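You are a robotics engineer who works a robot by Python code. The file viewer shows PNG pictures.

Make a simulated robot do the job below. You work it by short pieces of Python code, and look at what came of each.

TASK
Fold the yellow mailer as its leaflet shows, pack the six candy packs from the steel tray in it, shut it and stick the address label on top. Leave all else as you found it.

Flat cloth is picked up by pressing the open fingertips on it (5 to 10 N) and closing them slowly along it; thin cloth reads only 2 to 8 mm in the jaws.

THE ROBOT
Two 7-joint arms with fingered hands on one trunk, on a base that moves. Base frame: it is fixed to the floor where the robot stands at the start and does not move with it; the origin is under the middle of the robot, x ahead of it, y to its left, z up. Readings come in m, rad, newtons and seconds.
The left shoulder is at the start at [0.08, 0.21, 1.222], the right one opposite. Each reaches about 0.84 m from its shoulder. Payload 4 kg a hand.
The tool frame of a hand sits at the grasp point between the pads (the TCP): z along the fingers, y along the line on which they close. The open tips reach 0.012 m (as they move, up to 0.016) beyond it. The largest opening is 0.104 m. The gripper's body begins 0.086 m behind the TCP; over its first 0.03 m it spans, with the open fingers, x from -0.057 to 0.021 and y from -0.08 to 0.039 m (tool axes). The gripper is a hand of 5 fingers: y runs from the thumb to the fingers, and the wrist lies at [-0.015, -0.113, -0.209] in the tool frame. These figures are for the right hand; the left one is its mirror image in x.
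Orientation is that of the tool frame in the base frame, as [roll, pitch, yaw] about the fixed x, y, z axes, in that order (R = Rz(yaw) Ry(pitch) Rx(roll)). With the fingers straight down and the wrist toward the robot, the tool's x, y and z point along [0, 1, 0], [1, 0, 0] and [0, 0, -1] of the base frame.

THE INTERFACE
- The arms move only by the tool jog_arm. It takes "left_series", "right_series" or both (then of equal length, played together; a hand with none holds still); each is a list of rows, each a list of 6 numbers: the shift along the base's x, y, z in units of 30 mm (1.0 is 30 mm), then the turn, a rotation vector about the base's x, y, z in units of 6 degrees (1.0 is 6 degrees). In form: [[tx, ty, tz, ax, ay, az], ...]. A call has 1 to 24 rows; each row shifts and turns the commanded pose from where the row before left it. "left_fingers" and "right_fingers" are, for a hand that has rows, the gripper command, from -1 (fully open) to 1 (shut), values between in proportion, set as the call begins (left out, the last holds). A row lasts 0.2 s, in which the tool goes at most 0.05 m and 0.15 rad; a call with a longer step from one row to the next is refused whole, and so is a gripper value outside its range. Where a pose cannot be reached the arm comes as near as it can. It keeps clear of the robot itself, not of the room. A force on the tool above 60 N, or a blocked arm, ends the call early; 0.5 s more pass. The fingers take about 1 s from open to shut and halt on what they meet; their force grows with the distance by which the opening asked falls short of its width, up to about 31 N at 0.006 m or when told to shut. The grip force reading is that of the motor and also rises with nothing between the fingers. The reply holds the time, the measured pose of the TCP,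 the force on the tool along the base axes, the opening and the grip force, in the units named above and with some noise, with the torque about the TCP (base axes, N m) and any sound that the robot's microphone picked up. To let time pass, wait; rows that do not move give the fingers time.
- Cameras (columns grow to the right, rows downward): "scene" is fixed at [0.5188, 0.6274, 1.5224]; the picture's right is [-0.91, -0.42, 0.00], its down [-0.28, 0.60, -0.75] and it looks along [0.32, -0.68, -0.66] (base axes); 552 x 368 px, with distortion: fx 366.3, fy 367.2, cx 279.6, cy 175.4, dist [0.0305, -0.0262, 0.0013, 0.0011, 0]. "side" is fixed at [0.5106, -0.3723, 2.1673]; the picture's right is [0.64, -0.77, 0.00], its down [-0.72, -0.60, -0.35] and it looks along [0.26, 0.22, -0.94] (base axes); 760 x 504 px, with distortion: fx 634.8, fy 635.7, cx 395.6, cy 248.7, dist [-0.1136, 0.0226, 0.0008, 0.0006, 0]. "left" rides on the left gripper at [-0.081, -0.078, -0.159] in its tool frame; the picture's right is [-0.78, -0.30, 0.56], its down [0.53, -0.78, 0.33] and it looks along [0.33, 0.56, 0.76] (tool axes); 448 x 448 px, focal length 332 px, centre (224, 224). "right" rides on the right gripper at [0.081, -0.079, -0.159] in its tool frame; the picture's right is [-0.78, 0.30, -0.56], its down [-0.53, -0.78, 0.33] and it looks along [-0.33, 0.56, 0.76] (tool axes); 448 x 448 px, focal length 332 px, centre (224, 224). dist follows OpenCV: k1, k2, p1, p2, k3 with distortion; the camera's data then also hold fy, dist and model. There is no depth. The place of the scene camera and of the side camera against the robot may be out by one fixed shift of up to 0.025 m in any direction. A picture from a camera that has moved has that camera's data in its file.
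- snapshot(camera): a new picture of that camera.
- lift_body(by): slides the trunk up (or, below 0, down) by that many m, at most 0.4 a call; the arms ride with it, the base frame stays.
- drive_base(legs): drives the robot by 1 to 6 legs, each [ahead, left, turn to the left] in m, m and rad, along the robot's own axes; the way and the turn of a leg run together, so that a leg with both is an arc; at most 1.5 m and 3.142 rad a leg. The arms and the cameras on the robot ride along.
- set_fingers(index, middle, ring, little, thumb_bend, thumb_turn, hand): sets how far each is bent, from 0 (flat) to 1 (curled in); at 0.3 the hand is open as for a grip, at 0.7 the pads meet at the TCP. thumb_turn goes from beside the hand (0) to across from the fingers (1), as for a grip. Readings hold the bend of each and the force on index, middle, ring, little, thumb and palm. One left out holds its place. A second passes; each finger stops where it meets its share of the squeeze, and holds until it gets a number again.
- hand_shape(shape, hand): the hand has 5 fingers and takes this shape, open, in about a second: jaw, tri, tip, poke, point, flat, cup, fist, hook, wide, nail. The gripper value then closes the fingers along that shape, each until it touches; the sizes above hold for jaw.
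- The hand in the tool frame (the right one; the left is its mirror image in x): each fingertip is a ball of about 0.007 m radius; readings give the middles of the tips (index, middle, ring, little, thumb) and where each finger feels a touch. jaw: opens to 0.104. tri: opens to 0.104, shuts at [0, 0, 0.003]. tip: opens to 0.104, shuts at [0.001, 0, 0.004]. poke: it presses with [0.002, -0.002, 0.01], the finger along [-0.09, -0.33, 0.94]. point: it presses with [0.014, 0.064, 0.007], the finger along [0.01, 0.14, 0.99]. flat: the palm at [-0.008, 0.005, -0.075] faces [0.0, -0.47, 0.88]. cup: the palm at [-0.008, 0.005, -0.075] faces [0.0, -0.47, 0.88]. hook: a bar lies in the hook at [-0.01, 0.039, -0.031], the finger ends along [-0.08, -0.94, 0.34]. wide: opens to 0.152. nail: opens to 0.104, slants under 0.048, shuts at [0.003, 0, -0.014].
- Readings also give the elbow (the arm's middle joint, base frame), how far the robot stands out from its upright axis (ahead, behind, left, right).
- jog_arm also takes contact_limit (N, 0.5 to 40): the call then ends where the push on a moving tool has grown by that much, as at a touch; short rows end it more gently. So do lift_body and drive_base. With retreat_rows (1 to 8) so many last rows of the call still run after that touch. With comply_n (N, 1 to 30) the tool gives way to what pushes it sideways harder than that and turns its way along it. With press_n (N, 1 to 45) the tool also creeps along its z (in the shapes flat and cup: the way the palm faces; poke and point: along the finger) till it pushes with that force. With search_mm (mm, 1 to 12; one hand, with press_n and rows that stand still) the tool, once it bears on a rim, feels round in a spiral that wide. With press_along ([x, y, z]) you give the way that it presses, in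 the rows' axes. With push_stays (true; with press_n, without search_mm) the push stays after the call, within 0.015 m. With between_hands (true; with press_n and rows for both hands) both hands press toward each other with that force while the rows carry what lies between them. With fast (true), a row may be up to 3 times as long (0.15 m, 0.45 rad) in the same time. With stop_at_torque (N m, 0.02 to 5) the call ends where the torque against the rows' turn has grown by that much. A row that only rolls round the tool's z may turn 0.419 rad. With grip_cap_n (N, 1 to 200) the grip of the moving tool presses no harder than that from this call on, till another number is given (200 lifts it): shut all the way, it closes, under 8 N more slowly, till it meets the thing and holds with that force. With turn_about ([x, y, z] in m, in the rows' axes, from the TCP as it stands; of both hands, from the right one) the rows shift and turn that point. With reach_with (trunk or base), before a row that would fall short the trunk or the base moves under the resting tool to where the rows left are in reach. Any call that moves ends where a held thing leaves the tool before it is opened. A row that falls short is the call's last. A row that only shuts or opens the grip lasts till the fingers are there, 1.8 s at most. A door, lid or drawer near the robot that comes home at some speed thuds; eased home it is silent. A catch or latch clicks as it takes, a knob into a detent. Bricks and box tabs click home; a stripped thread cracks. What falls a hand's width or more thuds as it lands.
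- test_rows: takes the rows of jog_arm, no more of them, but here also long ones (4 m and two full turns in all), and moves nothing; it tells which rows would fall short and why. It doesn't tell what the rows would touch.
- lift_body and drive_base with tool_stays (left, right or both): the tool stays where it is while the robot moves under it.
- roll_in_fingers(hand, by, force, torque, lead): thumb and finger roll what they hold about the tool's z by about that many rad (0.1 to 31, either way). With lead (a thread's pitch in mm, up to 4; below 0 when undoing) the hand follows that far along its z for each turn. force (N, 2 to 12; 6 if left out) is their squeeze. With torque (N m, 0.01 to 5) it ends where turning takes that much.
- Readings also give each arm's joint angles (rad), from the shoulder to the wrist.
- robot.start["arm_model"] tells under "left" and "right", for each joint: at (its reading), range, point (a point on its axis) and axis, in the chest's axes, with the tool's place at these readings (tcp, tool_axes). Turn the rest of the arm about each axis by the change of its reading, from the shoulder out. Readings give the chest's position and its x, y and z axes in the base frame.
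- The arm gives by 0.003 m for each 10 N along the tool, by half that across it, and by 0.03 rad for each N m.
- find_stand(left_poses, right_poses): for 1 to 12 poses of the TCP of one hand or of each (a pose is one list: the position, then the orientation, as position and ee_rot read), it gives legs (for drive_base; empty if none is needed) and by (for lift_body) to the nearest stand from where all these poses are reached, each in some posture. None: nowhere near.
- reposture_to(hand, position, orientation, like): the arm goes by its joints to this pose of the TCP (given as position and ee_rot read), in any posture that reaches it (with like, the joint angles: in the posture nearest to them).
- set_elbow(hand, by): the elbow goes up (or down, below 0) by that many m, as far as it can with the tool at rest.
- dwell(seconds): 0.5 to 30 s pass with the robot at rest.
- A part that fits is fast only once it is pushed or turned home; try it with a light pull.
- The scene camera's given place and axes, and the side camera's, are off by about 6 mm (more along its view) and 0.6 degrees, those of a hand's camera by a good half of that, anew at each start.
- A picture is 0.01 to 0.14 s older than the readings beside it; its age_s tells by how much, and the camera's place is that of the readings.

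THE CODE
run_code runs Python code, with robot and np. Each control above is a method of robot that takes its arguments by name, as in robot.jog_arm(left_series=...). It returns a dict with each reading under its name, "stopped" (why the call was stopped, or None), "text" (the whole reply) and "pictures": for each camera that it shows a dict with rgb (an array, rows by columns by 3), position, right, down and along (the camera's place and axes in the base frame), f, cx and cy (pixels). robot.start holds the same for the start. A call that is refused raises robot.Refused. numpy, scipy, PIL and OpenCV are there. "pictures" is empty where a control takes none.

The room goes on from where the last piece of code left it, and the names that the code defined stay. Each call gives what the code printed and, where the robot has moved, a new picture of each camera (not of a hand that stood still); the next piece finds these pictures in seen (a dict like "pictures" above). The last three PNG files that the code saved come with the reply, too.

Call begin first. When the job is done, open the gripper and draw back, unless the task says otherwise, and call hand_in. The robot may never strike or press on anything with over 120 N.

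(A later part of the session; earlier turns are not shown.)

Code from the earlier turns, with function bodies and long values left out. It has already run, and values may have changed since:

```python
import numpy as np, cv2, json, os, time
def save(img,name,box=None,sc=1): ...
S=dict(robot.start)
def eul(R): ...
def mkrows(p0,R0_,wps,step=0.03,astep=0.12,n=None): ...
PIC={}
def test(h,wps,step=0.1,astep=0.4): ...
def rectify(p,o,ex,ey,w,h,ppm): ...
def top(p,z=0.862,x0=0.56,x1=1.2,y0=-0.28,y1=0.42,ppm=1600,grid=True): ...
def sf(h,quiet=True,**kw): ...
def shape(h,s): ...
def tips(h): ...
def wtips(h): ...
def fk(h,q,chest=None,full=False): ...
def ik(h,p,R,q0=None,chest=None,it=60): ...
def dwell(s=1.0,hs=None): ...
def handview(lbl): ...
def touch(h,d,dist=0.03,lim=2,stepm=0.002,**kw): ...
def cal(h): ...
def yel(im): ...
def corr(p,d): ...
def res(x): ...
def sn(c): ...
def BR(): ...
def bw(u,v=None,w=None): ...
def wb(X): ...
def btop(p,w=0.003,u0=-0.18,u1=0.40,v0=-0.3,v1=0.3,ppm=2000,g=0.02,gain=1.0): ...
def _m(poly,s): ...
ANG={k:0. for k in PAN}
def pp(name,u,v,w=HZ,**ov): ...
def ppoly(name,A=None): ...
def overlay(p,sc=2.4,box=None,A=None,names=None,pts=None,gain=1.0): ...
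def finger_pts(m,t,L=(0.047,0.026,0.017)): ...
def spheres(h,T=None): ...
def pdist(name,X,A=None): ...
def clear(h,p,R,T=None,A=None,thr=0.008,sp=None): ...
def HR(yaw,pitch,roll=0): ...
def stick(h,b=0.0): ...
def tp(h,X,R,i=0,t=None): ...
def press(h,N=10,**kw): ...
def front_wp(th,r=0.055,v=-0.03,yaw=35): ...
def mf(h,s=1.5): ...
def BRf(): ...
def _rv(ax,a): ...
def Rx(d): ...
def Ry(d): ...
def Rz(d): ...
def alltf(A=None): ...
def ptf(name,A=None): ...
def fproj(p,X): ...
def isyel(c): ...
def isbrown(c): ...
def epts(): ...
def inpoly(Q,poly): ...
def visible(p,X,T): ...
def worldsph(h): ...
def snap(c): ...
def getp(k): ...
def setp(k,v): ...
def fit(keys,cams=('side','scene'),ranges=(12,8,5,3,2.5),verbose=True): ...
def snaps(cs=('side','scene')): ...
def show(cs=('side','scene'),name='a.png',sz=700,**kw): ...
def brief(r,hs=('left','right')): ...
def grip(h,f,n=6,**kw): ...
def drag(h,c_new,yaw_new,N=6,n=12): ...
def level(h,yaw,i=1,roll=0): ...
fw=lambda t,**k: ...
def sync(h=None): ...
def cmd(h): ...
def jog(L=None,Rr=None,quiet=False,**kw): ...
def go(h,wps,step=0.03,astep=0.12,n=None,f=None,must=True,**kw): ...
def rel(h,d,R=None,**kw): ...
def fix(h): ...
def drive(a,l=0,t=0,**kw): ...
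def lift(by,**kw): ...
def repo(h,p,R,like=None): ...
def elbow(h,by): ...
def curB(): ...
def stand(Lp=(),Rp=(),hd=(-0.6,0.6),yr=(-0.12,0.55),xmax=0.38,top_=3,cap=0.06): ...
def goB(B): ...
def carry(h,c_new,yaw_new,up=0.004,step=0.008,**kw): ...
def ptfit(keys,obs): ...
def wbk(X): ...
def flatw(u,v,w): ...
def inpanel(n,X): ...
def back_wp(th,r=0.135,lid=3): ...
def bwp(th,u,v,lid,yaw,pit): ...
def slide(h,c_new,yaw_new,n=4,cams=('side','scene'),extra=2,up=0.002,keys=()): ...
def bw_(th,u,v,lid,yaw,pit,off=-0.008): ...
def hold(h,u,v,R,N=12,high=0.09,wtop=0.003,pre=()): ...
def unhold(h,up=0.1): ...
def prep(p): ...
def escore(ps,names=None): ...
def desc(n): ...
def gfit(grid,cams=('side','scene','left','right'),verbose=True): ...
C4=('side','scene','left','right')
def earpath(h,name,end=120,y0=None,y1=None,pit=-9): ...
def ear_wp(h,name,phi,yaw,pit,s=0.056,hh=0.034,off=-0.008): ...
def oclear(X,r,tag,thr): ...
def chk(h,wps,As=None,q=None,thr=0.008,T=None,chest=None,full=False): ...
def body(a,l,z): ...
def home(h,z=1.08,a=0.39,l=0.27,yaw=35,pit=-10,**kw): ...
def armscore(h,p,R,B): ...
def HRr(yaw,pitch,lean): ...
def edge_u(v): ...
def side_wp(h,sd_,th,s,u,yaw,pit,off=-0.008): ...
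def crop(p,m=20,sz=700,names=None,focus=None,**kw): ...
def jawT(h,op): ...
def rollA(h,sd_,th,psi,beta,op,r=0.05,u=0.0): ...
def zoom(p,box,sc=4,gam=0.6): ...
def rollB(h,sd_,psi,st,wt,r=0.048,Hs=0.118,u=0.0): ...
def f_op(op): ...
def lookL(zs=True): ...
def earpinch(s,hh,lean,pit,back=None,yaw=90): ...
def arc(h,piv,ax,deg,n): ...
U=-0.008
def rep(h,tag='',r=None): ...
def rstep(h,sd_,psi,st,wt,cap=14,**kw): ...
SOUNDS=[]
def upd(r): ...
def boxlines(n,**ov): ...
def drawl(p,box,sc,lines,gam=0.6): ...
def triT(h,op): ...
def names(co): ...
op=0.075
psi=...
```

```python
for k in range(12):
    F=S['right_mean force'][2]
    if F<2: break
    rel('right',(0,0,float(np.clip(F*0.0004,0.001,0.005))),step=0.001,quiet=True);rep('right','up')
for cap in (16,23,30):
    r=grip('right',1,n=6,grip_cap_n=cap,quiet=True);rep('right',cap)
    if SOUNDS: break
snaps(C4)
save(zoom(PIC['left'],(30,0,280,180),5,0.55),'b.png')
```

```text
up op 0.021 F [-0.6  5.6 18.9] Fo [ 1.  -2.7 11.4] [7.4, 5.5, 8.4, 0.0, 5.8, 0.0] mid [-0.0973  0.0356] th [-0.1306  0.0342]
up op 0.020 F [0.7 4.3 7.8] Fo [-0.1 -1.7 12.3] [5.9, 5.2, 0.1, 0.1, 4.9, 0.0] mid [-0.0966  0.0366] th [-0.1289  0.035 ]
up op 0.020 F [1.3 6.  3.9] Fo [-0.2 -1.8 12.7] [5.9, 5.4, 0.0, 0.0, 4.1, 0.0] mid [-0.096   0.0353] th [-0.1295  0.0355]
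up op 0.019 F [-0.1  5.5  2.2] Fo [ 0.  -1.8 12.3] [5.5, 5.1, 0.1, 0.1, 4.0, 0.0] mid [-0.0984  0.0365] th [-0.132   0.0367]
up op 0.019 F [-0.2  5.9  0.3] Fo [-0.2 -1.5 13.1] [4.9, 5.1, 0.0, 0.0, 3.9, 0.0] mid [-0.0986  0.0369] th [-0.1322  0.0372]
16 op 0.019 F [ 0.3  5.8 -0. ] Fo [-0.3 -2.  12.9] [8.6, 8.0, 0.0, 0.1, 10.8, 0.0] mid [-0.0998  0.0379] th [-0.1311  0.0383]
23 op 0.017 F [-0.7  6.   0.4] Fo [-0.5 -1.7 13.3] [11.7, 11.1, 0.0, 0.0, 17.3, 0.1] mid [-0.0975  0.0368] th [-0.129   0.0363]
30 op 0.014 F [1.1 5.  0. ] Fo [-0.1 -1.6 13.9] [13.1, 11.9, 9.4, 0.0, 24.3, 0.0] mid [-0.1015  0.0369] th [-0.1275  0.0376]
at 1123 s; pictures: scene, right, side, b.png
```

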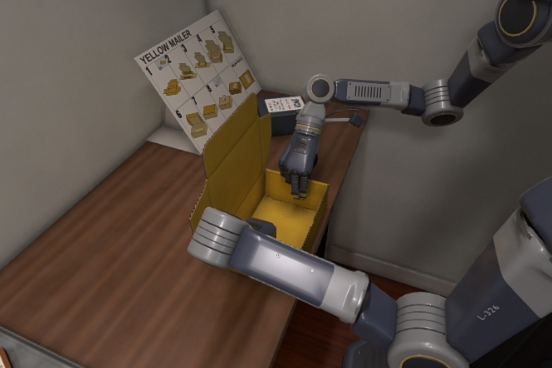

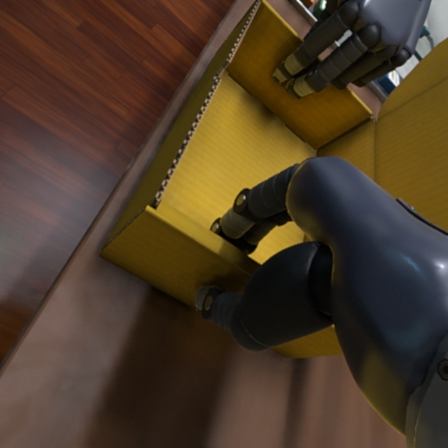

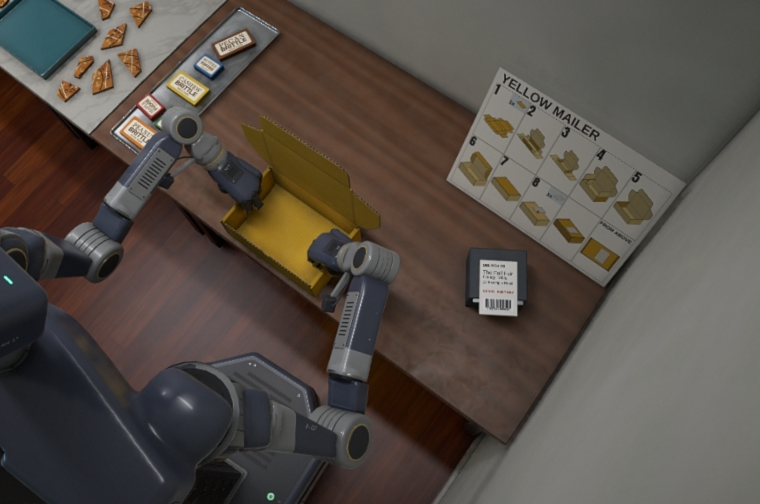

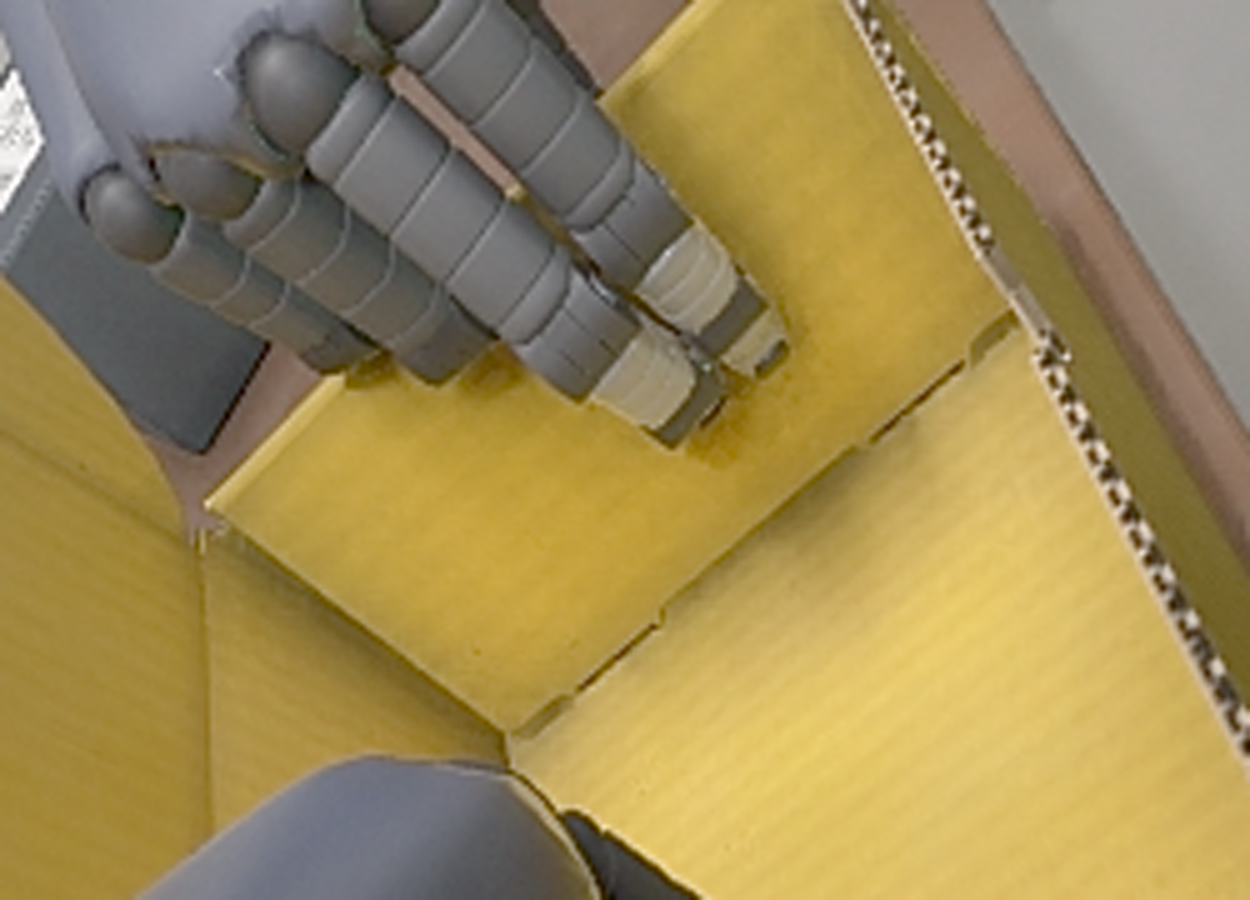

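```python
for k in range(6):
    rel('right',BR()@[0,0.001,0],step=0.0005,quiet=True);rep('right',k)
    if SOUNDS or (BR().T@S['right_mean force'])[1]<-4: break
snaps(C4);ANG.update(spR=85,inR=88);fit(['x','y','yaw','back','lid','front','sideR','inR'],cams=C4,ranges=(6,4,3,2))
save(zoom(PIC['left'],(30,0,280,180),5,0.55),'b.png')
save(zoom(PIC['right'],(80,150,300,330),5,0.6),'c.png')
```

```text
0 op 0.014 F [ 0.6  5.  -0.3] Fo [-0.3 -1.9 13.1] [12.7, 11.6, 10.2, 0.1, 24.1, 0.0] mid [-0.1016  0.0369] th [-0.1286  0.0376]
1 op 0.014 F [1.1 2.3 0.1] Fo [-0.3 -0.6 11.6] [12.0, 10.8, 11.3, 0.0, 24.6, 0.1] mid [-0.1021  0.0386] th [-0.1284  0.0377]
2 op 0.013 F [ 1.4 -2.3  3. ] Fo [ 0.   0.6 10.9] [10.7, 10.0, 11.2, 0.0, 26.1, 0.1] mid [-0.1009  0.0387] th [-0.1272  0.0377]
3 op 0.013 F [ 1.8 -3.6  3.4] Fo [ 0.1  1.  10.9] [10.1, 9.2, 12.4, 0.0, 26.5, 0.0] mid [-0.1009  0.0391] th [-0.1271  0.0377]
4 op 0.013 F [ 0.2 -4.9  3.3] Fo [ 0.5  1.5 10.9] [9.1, 9.2, 12.1, 0.0, 26.8, 0.0] mid [-0.1008  0.039 ] th [-0.1269  0.0378]
fit {'x': '752.4±0.1', 'y': '120.7±0.2', 'yaw': '4.1±0.0', 'back': '86.3±0.2', 'lid': '1.6±0.3', 'front': '90.7±0.1', 'sideR': '86.2±0.4', 'inR': '75.8±0.7'} n [354, 223, 152, 172] med 0.67
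at 1129 s; pictures: scene, side, b.png, c.png
```

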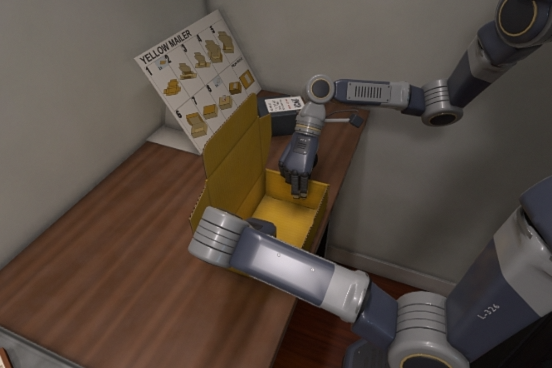

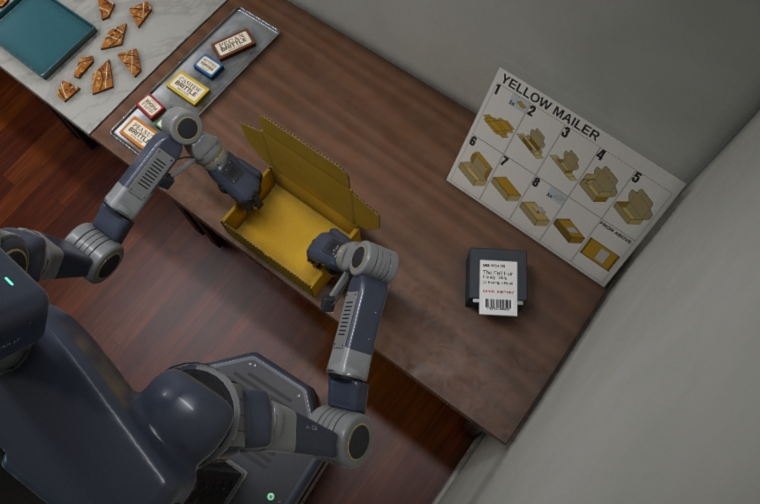

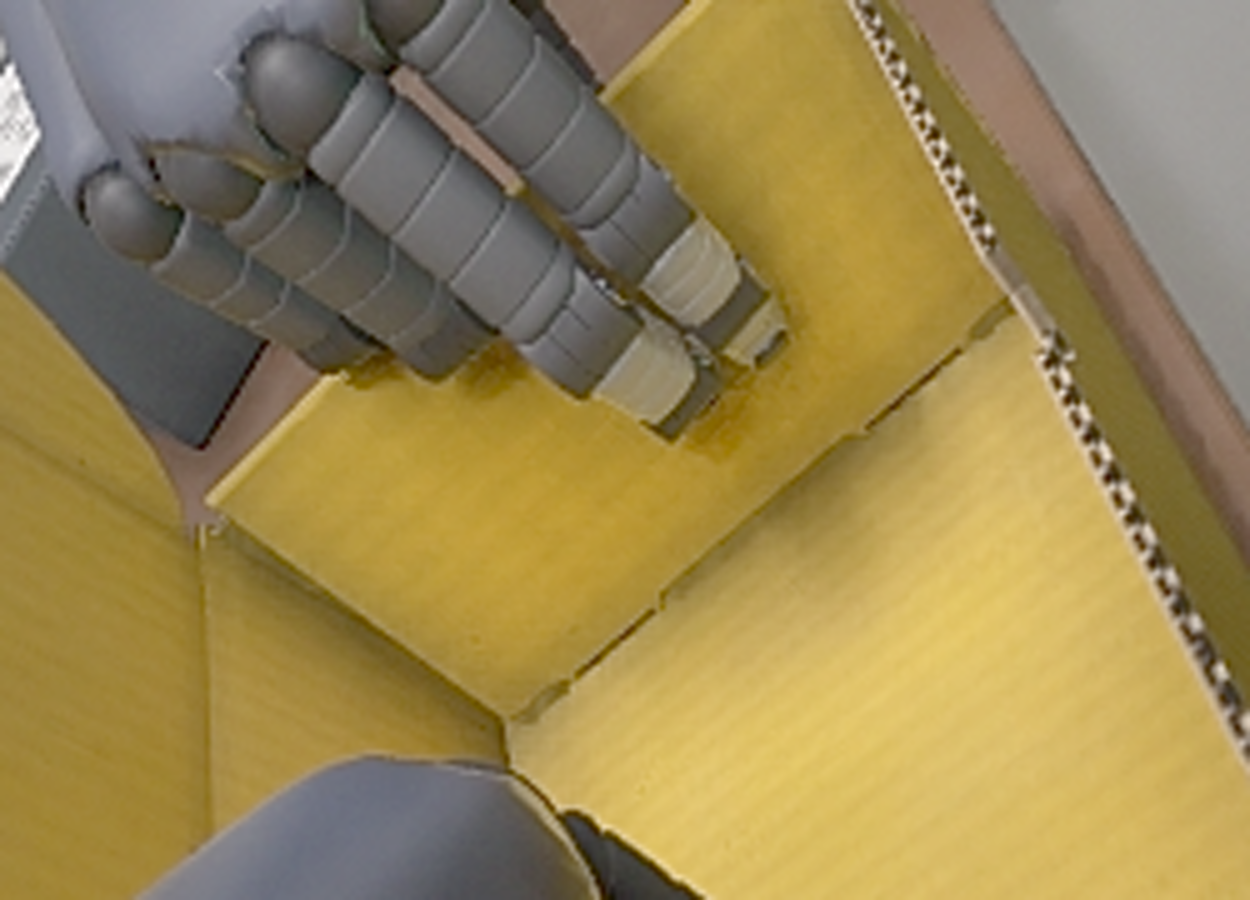

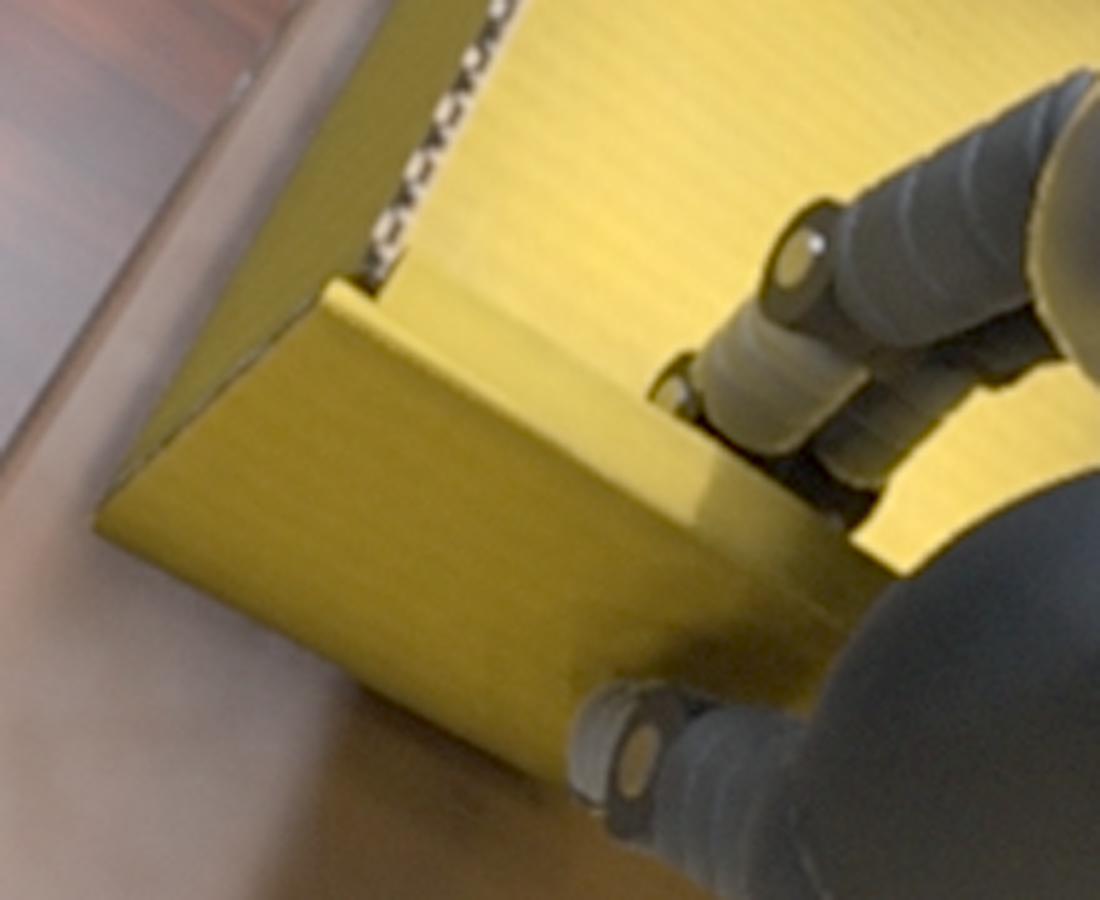

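```python
def vstep(h,sg,o,st,wt,pit=-2,cap=30,Ft=-3.5,tries=3):
    R=HR(-90*sg,pit);w=tp(h,bw(-0.012,sg*st,wt),R,t=triT(h,o)[4])
    r=go(h,w,step=0.002,astep=0.03,f=f_op(o),grip_cap_n=cap,quiet=True);rep(h,'o=%.3f'%o)
    for k in range(tries):
        Fv=(BR().T@S[h+'_mean force'])[1]*(-sg)
        if abs(Fv-Ft)<1.5: break
        d=float(np.clip((Fv-Ft)*0.0004,-0.0015,0.0015));st-=d
        rel(h,BR()@[0,-sg*d,0],step=0.0005,quiet=True);rep(h,'   adj')
    return st
st=0.129
st=vstep('right',-1,0.026,st,0.043,tries=0)
st=vstep('right',-1,0.04,st,0.045,tries=4)
snaps(C4);ANG.update(sideR=89,spR=70,inR=70);fit(['x','y','yaw','back','lid','front','sideR','inR'],cams=C4,ranges=(8,6,4,3,2))
save(zoom(PIC['left'],(30,0,280,180),5,0.55),'b.png')
save(zoom(PIC['right'],(80,150,300,330),5,0.6),'c.png');print(st)
```

```text
o=0.026 op 0.025 F [-0.5 -1.5 -0.1] Fo [-0.9  0.3 12. ] [0.0, 0.0, 0.0, 0.1, 1.8, 0.0] mid [-0.0878  0.0429] th [-0.1293  0.042 ]
o=0.040 op 0.040 F [-0.1 -2.   0.1] Fo [-1.6  0.6 13.2] [0.0, 0.0, 0.1, 0.0, 1.7, 0.1] mid [-0.0729  0.0442] th [-0.1292  0.0435]
   adj op 0.040 F [ 0.8 -2.3  0.1] Fo [-1.4  1.1 12.5] [0.0, 0.0, 0.0, 0.0, 2.2, 0.0] mid [-0.0733  0.0455] th [-0.1291  0.0443]
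fit {'x': '752.7±0.1', 'y': '122.2±0.2', 'yaw': '4.1±0.0', 'back': '86.6±0.2', 'lid': '1.2±0.3', 'front': '90.6±0.1', 'sideR': '89.1±0.3', 'inR': '73.5±0.4'} n [310, 213, 147, 160] med 0.69
0.12838171947156385
at 1134 s; pictures: scene, right, side, b.png, c.png
```

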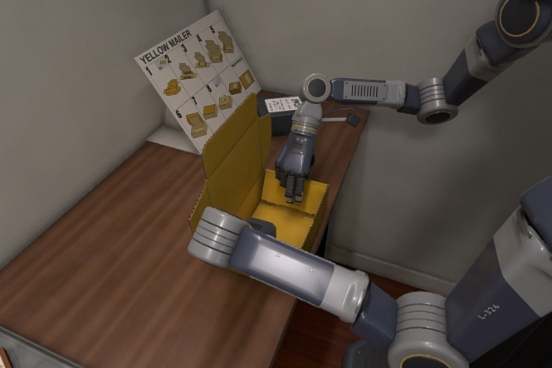

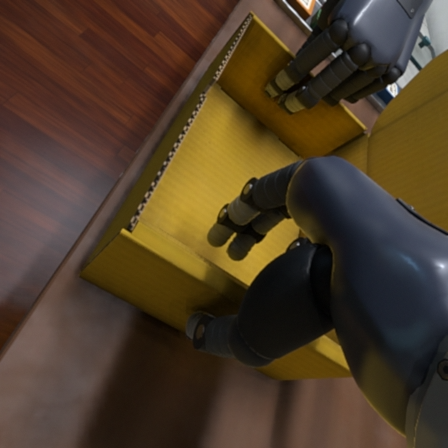

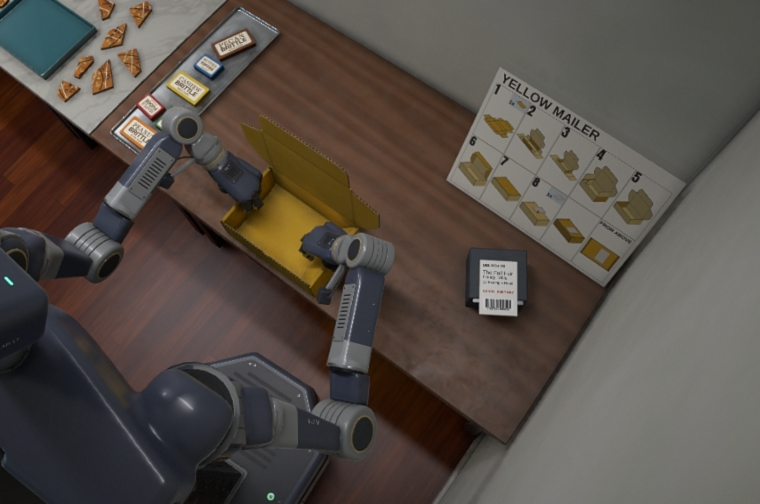

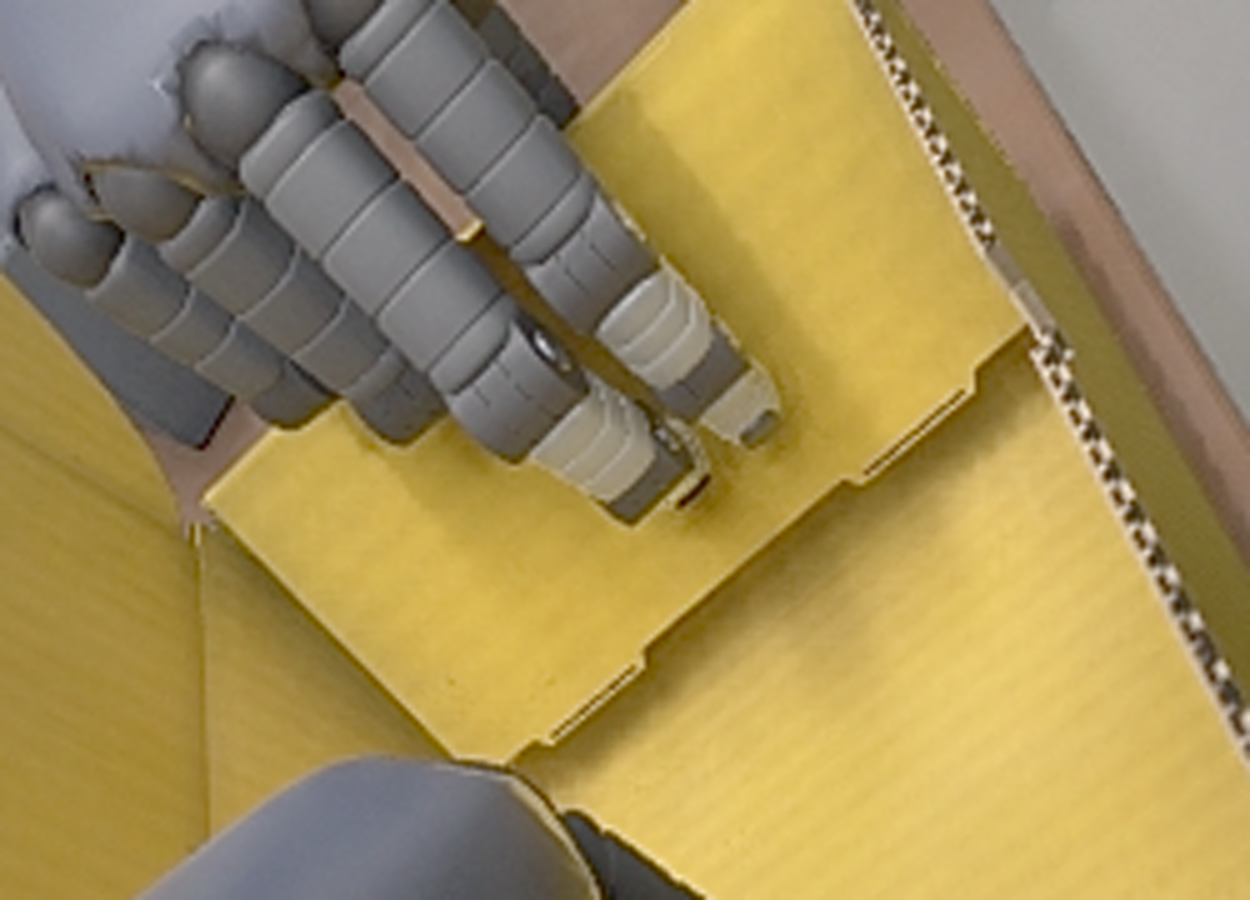

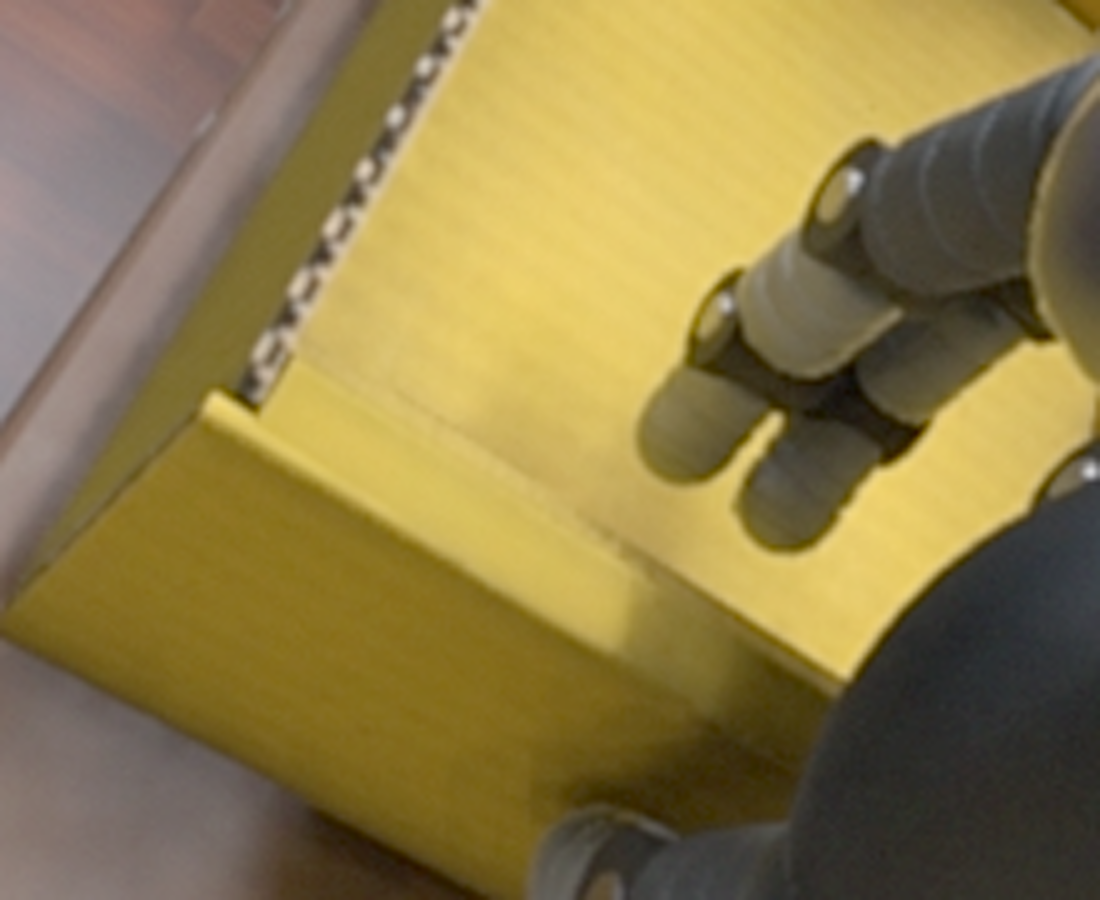

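```python
st=vstep('right',-1,0.032,st,0.044,Ft=-4.5)
for o in (0.026,0.021,0.016,0.011):
    st=vstep('right',-1,o,st,0.044,Ft=-4.5,tries=2)
    if SOUNDS or sum(S['right_finger forces'][:2])>10: break
snaps(C4);ANG.update(sideR=89,spR=80,inR=85);fit(['x','y','yaw','back','lid','front','sideR','inR'],cams=C4,ranges=(8,6,4,3,2))
save(zoom(PIC['left'],(30,0,280,180),5,0.55),'b.png')
save(zoom(PIC['right'],(80,150,300,330),5,0.6),'c.png');print(st)
```

```text
o=0.032 op 0.028 F [-0.1 -6.   0.2] Fo [-0.1  4.3 12.1] [0.1, 0.0, 0.0, 0.1, 2.4, 0.0] mid [-0.083   0.0429] th [-0.1271  0.0424]
o=0.026 op 0.025 F [-0.2 -3.2  0.4] Fo [ 1.   3.7 11.4] [0.1, 0.1, 0.1, 0.0, 2.1, 0.1] mid [-0.0891  0.0436] th [-0.1269  0.0436]
o=0.021 op 0.019 F [-0.2 -4.3  0.5] Fo [ 0.5  4.3 11.1] [0.3, 0.3, 0.0, 0.0, 2.7, 0.1] mid [-0.0932  0.0437] th [-0.1274  0.0423]
o=0.016 op 0.017 F [ 0.4 -3.4 -0. ] Fo [ 0.2  4.  11.1] [0.1, 0.7, 0.0, 0.1, 3.9, 0.1] mid [-0.098   0.0442] th [-0.1256  0.0429]
  ♪ 1141.0 heard: click, click
o=0.011 op 0.013 F [-0.6 -5.1  0.3] Fo [ 0.3  5.  11.2] [1.7, 2.3, 0.0, 0.0, 8.2, 0.0] mid [-0.1068  0.0447] th [-0.1277  0.0441]
  >> heard: click, click
fit {'x': '753.1±0.1', 'y': '124.2±0.2', 'yaw': '4.4±0.0', 'back': '86.1±0.2', 'lid': '1.8±0.3', 'front': '90.9±0.2', 'sideR': '87.4±0.3', 'inR': '94.0±0.5'} n [348, 235, 160, 165] med 0.72
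0.12838171947156385
at 1141 s; pictures: scene, right, side, b.png, c.png
```

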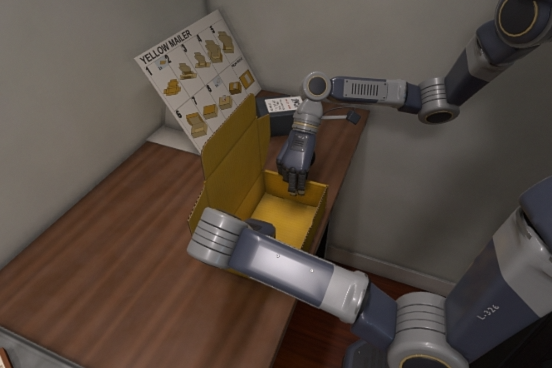

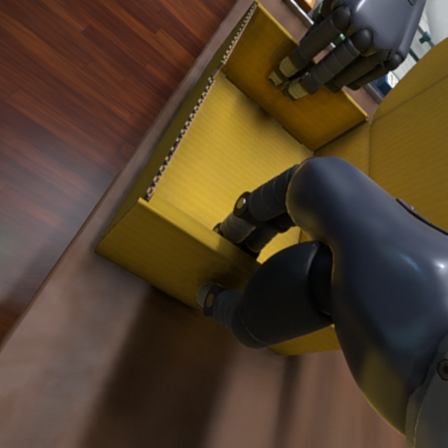

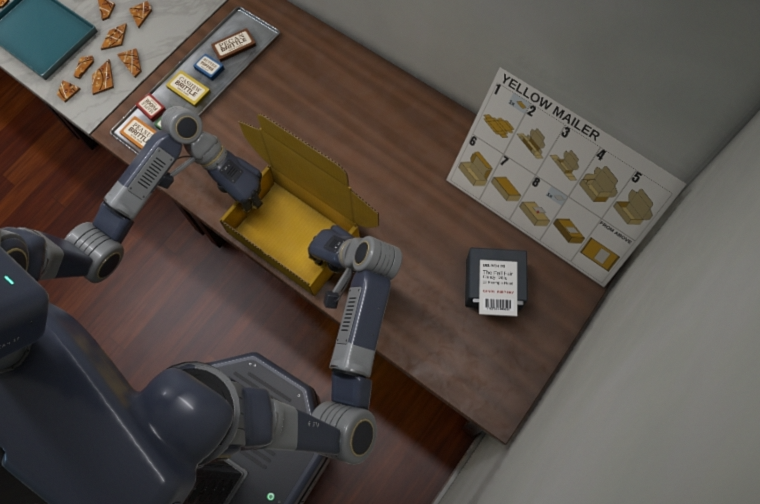

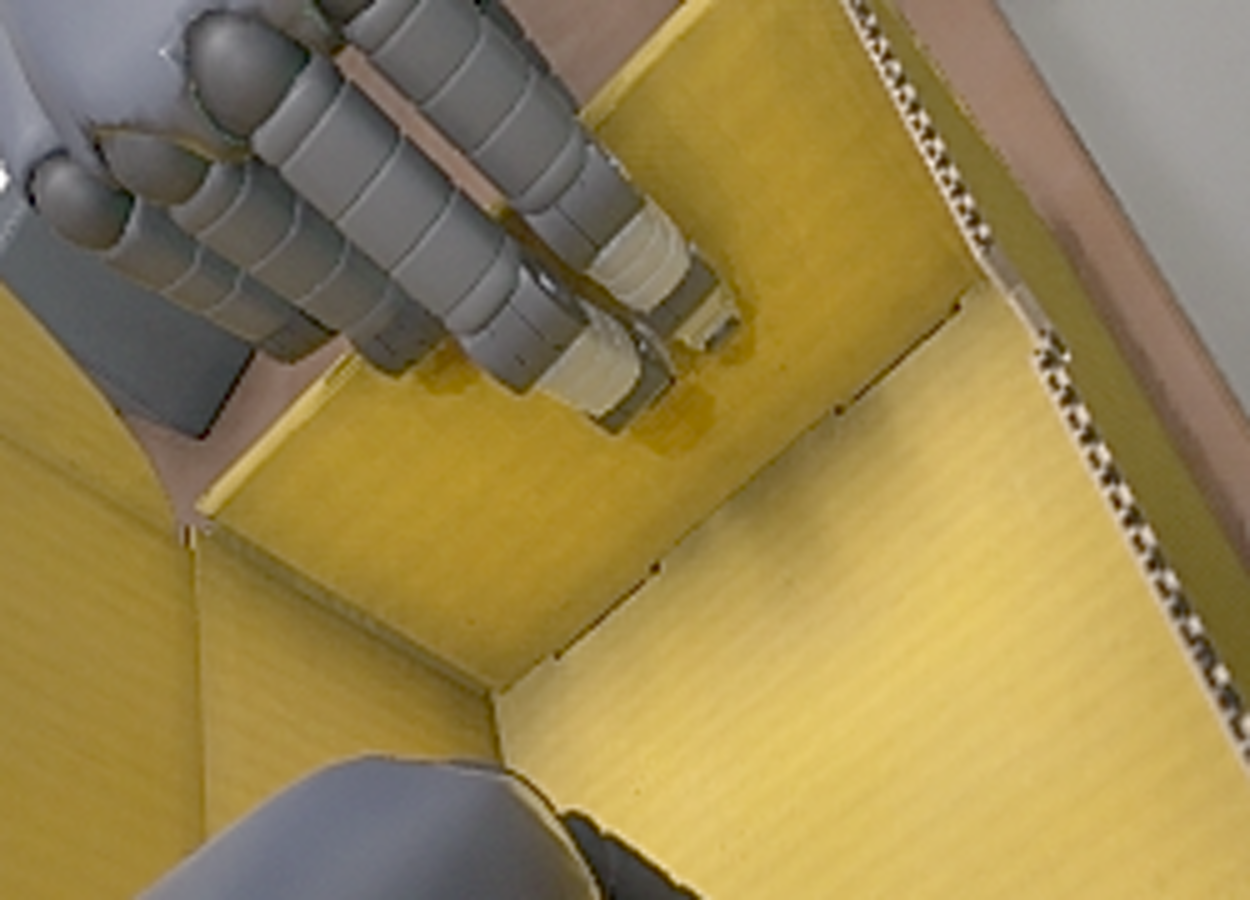

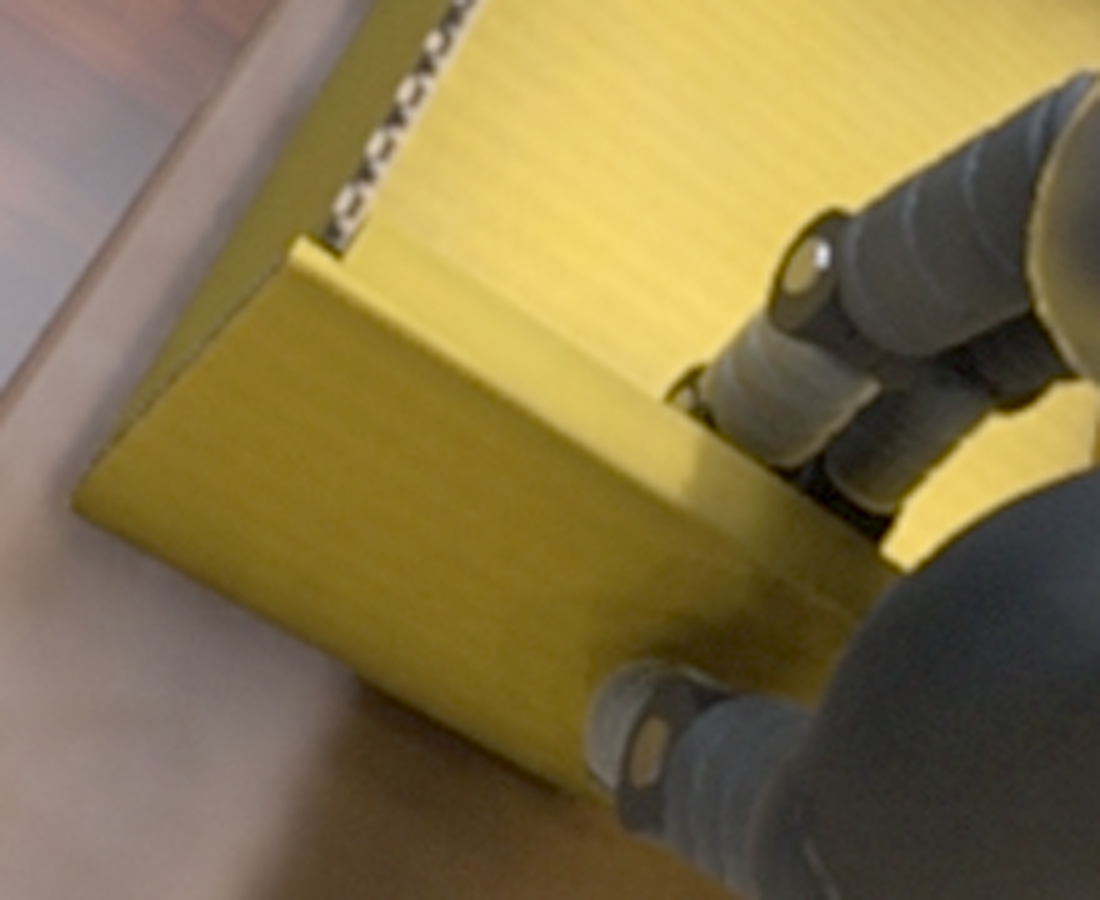

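```python
go('right',(bw(-0.012,-0.1195,0.05),HR(90,-2)),step=0.002,f=f_op(0.035),grip_cap_n=30,quiet=True);rep('right')
rel('right',(0,0,0.075),step=0.01,quiet=True)
go('right',[(bw(-0.08,-0.2,0.2),HR(60,-15))],quiet=True)
sync('left');F=mf('left',0.6)
rel('left',(0,0,float(F[2]*0.00045)),step=0.001,quiet=True);rep('left')
grip('left',f_op(0.035),n=5,quiet=True)
rel('left',(0,0,0.075),step=0.01,quiet=True)
go('left',[(bw(-0.08,0.22,0.2),HR(-60,-15))],quiet=True)
ANG.update(sideR=90,spR=90,inR=90,feR=90,beR=90,sideL=90,spL=90,inL=90,feL=90,beL=90)
snaps(C4);fit(['x','y','yaw','back','lid','front','tuck','wingL','wingR'],cams=C4,ranges=(8,6,4,3,2))
show(C4,sz=500)
save(top(PIC['side'],z=0.88,x0=0.6,x1=1.2,y0=0.42,y1=0.76,ppm=2500),'b.png')
```

```text
♪ 1142.7 heard: click, click
 op 0.036 F [-0.1  0.2  0.1] Fo [ 1.1  3.3 11.3] [0.0, 0.1, 0.0, 0.1, 0.0, 0.1] mid [-0.0928  0.0446] th [-0.1444  0.0441]
 op 0.001 F [0.1 0.7 1.1] Fo [-0.  -0.3  0.1] [12.2, 16.2, 0.0, 0.0, 29.1, 0.1] mid [0.1093 0.0452] th [0.1287 0.0465]
fit {'x': '753.8±0.1', 'y': '121.7±0.1', 'yaw': '5.2±0.0', 'back': '87.1±0.2', 'lid': '1.3±0.3', 'front': '90.2±0.1', 'tuck': '1.2±0.5', 'wingL': '0.5±0.5', 'wingR': '-0.4±0.4'} n [377, 318, 310, 289] med 0.59
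at 1155 s; pictures: scene, right, left, side, a.png, b.png
```

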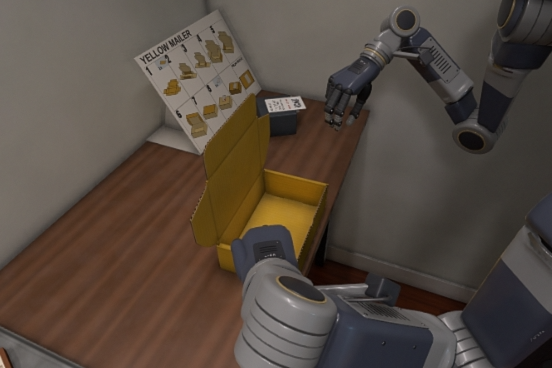

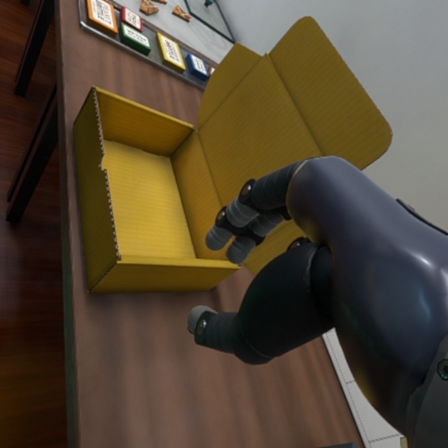

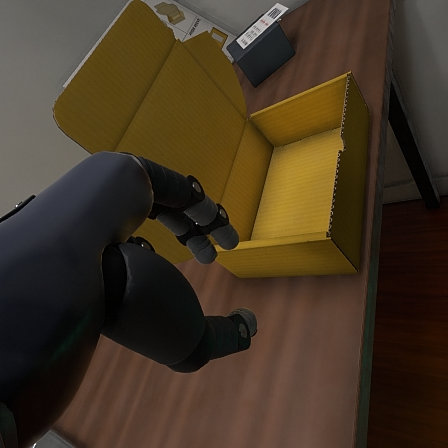

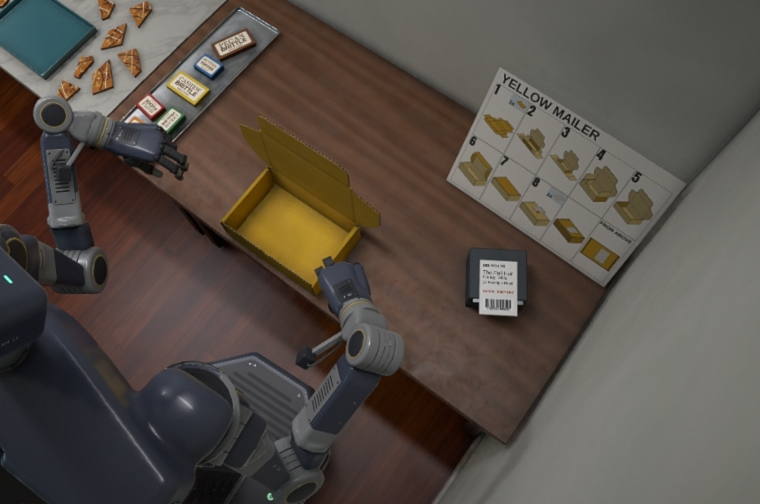

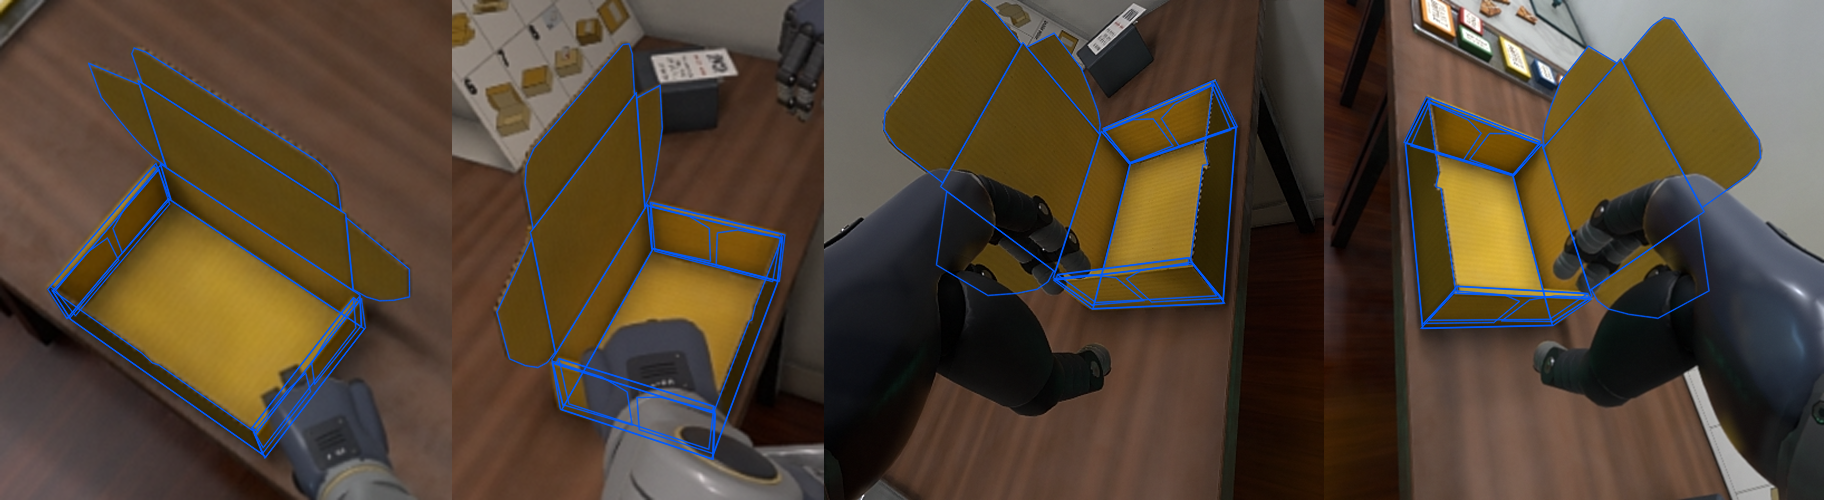

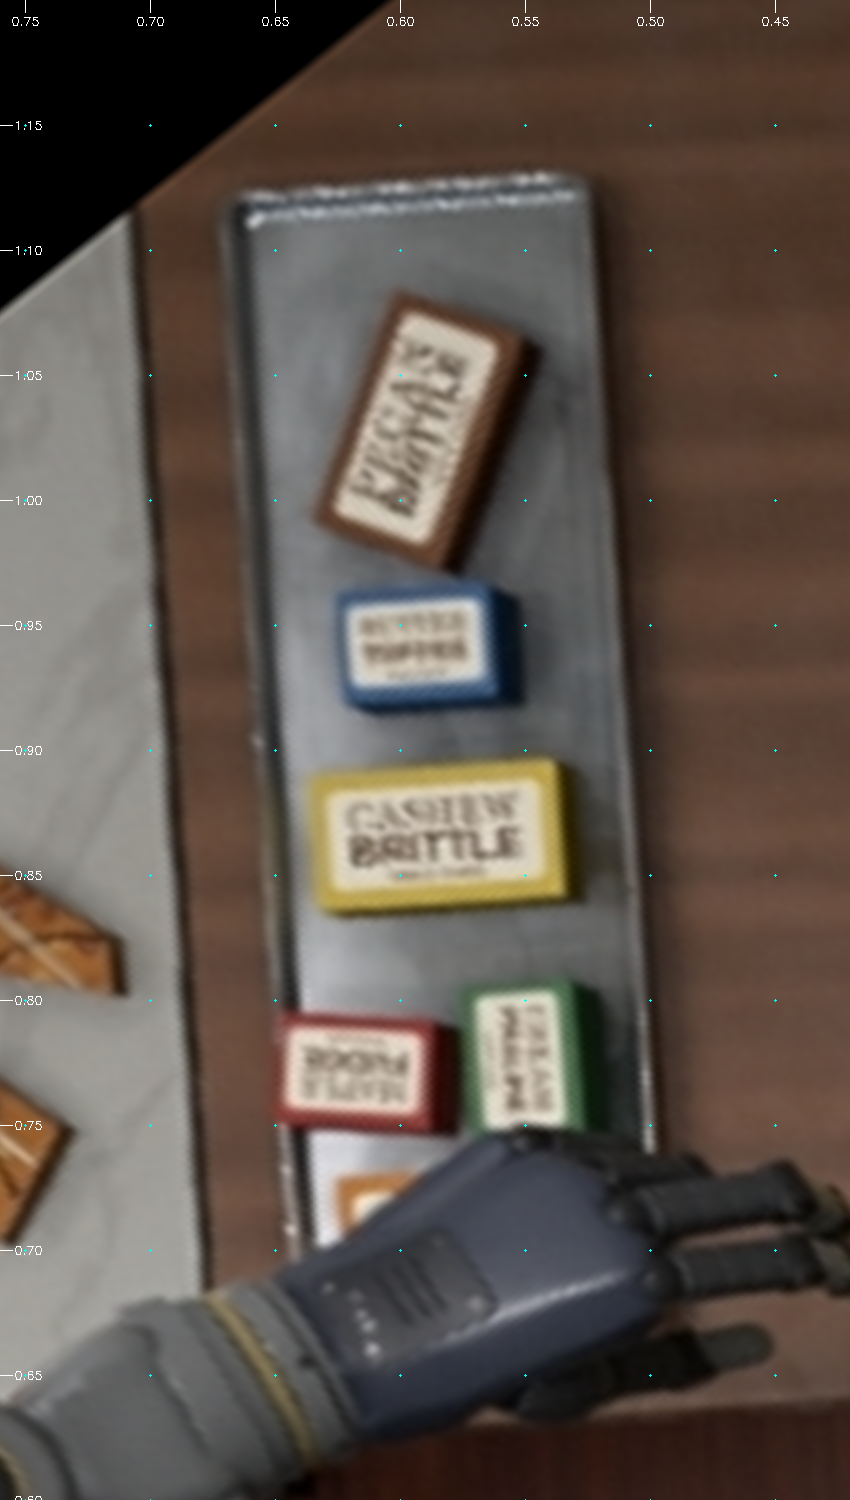

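```python
save(np.hstack([zoom(PIC['left'],(235,60,385,210),6,0.55),zoom(PIC['right'],(60,70,210,220),6,0.55)]),'b.png')
print(SOUNDS)
```

```text
[(1141.0, 'heard: click, click'), (1142.7, 'heard: click, click')]
at 1155 s; pictures: b.png
```

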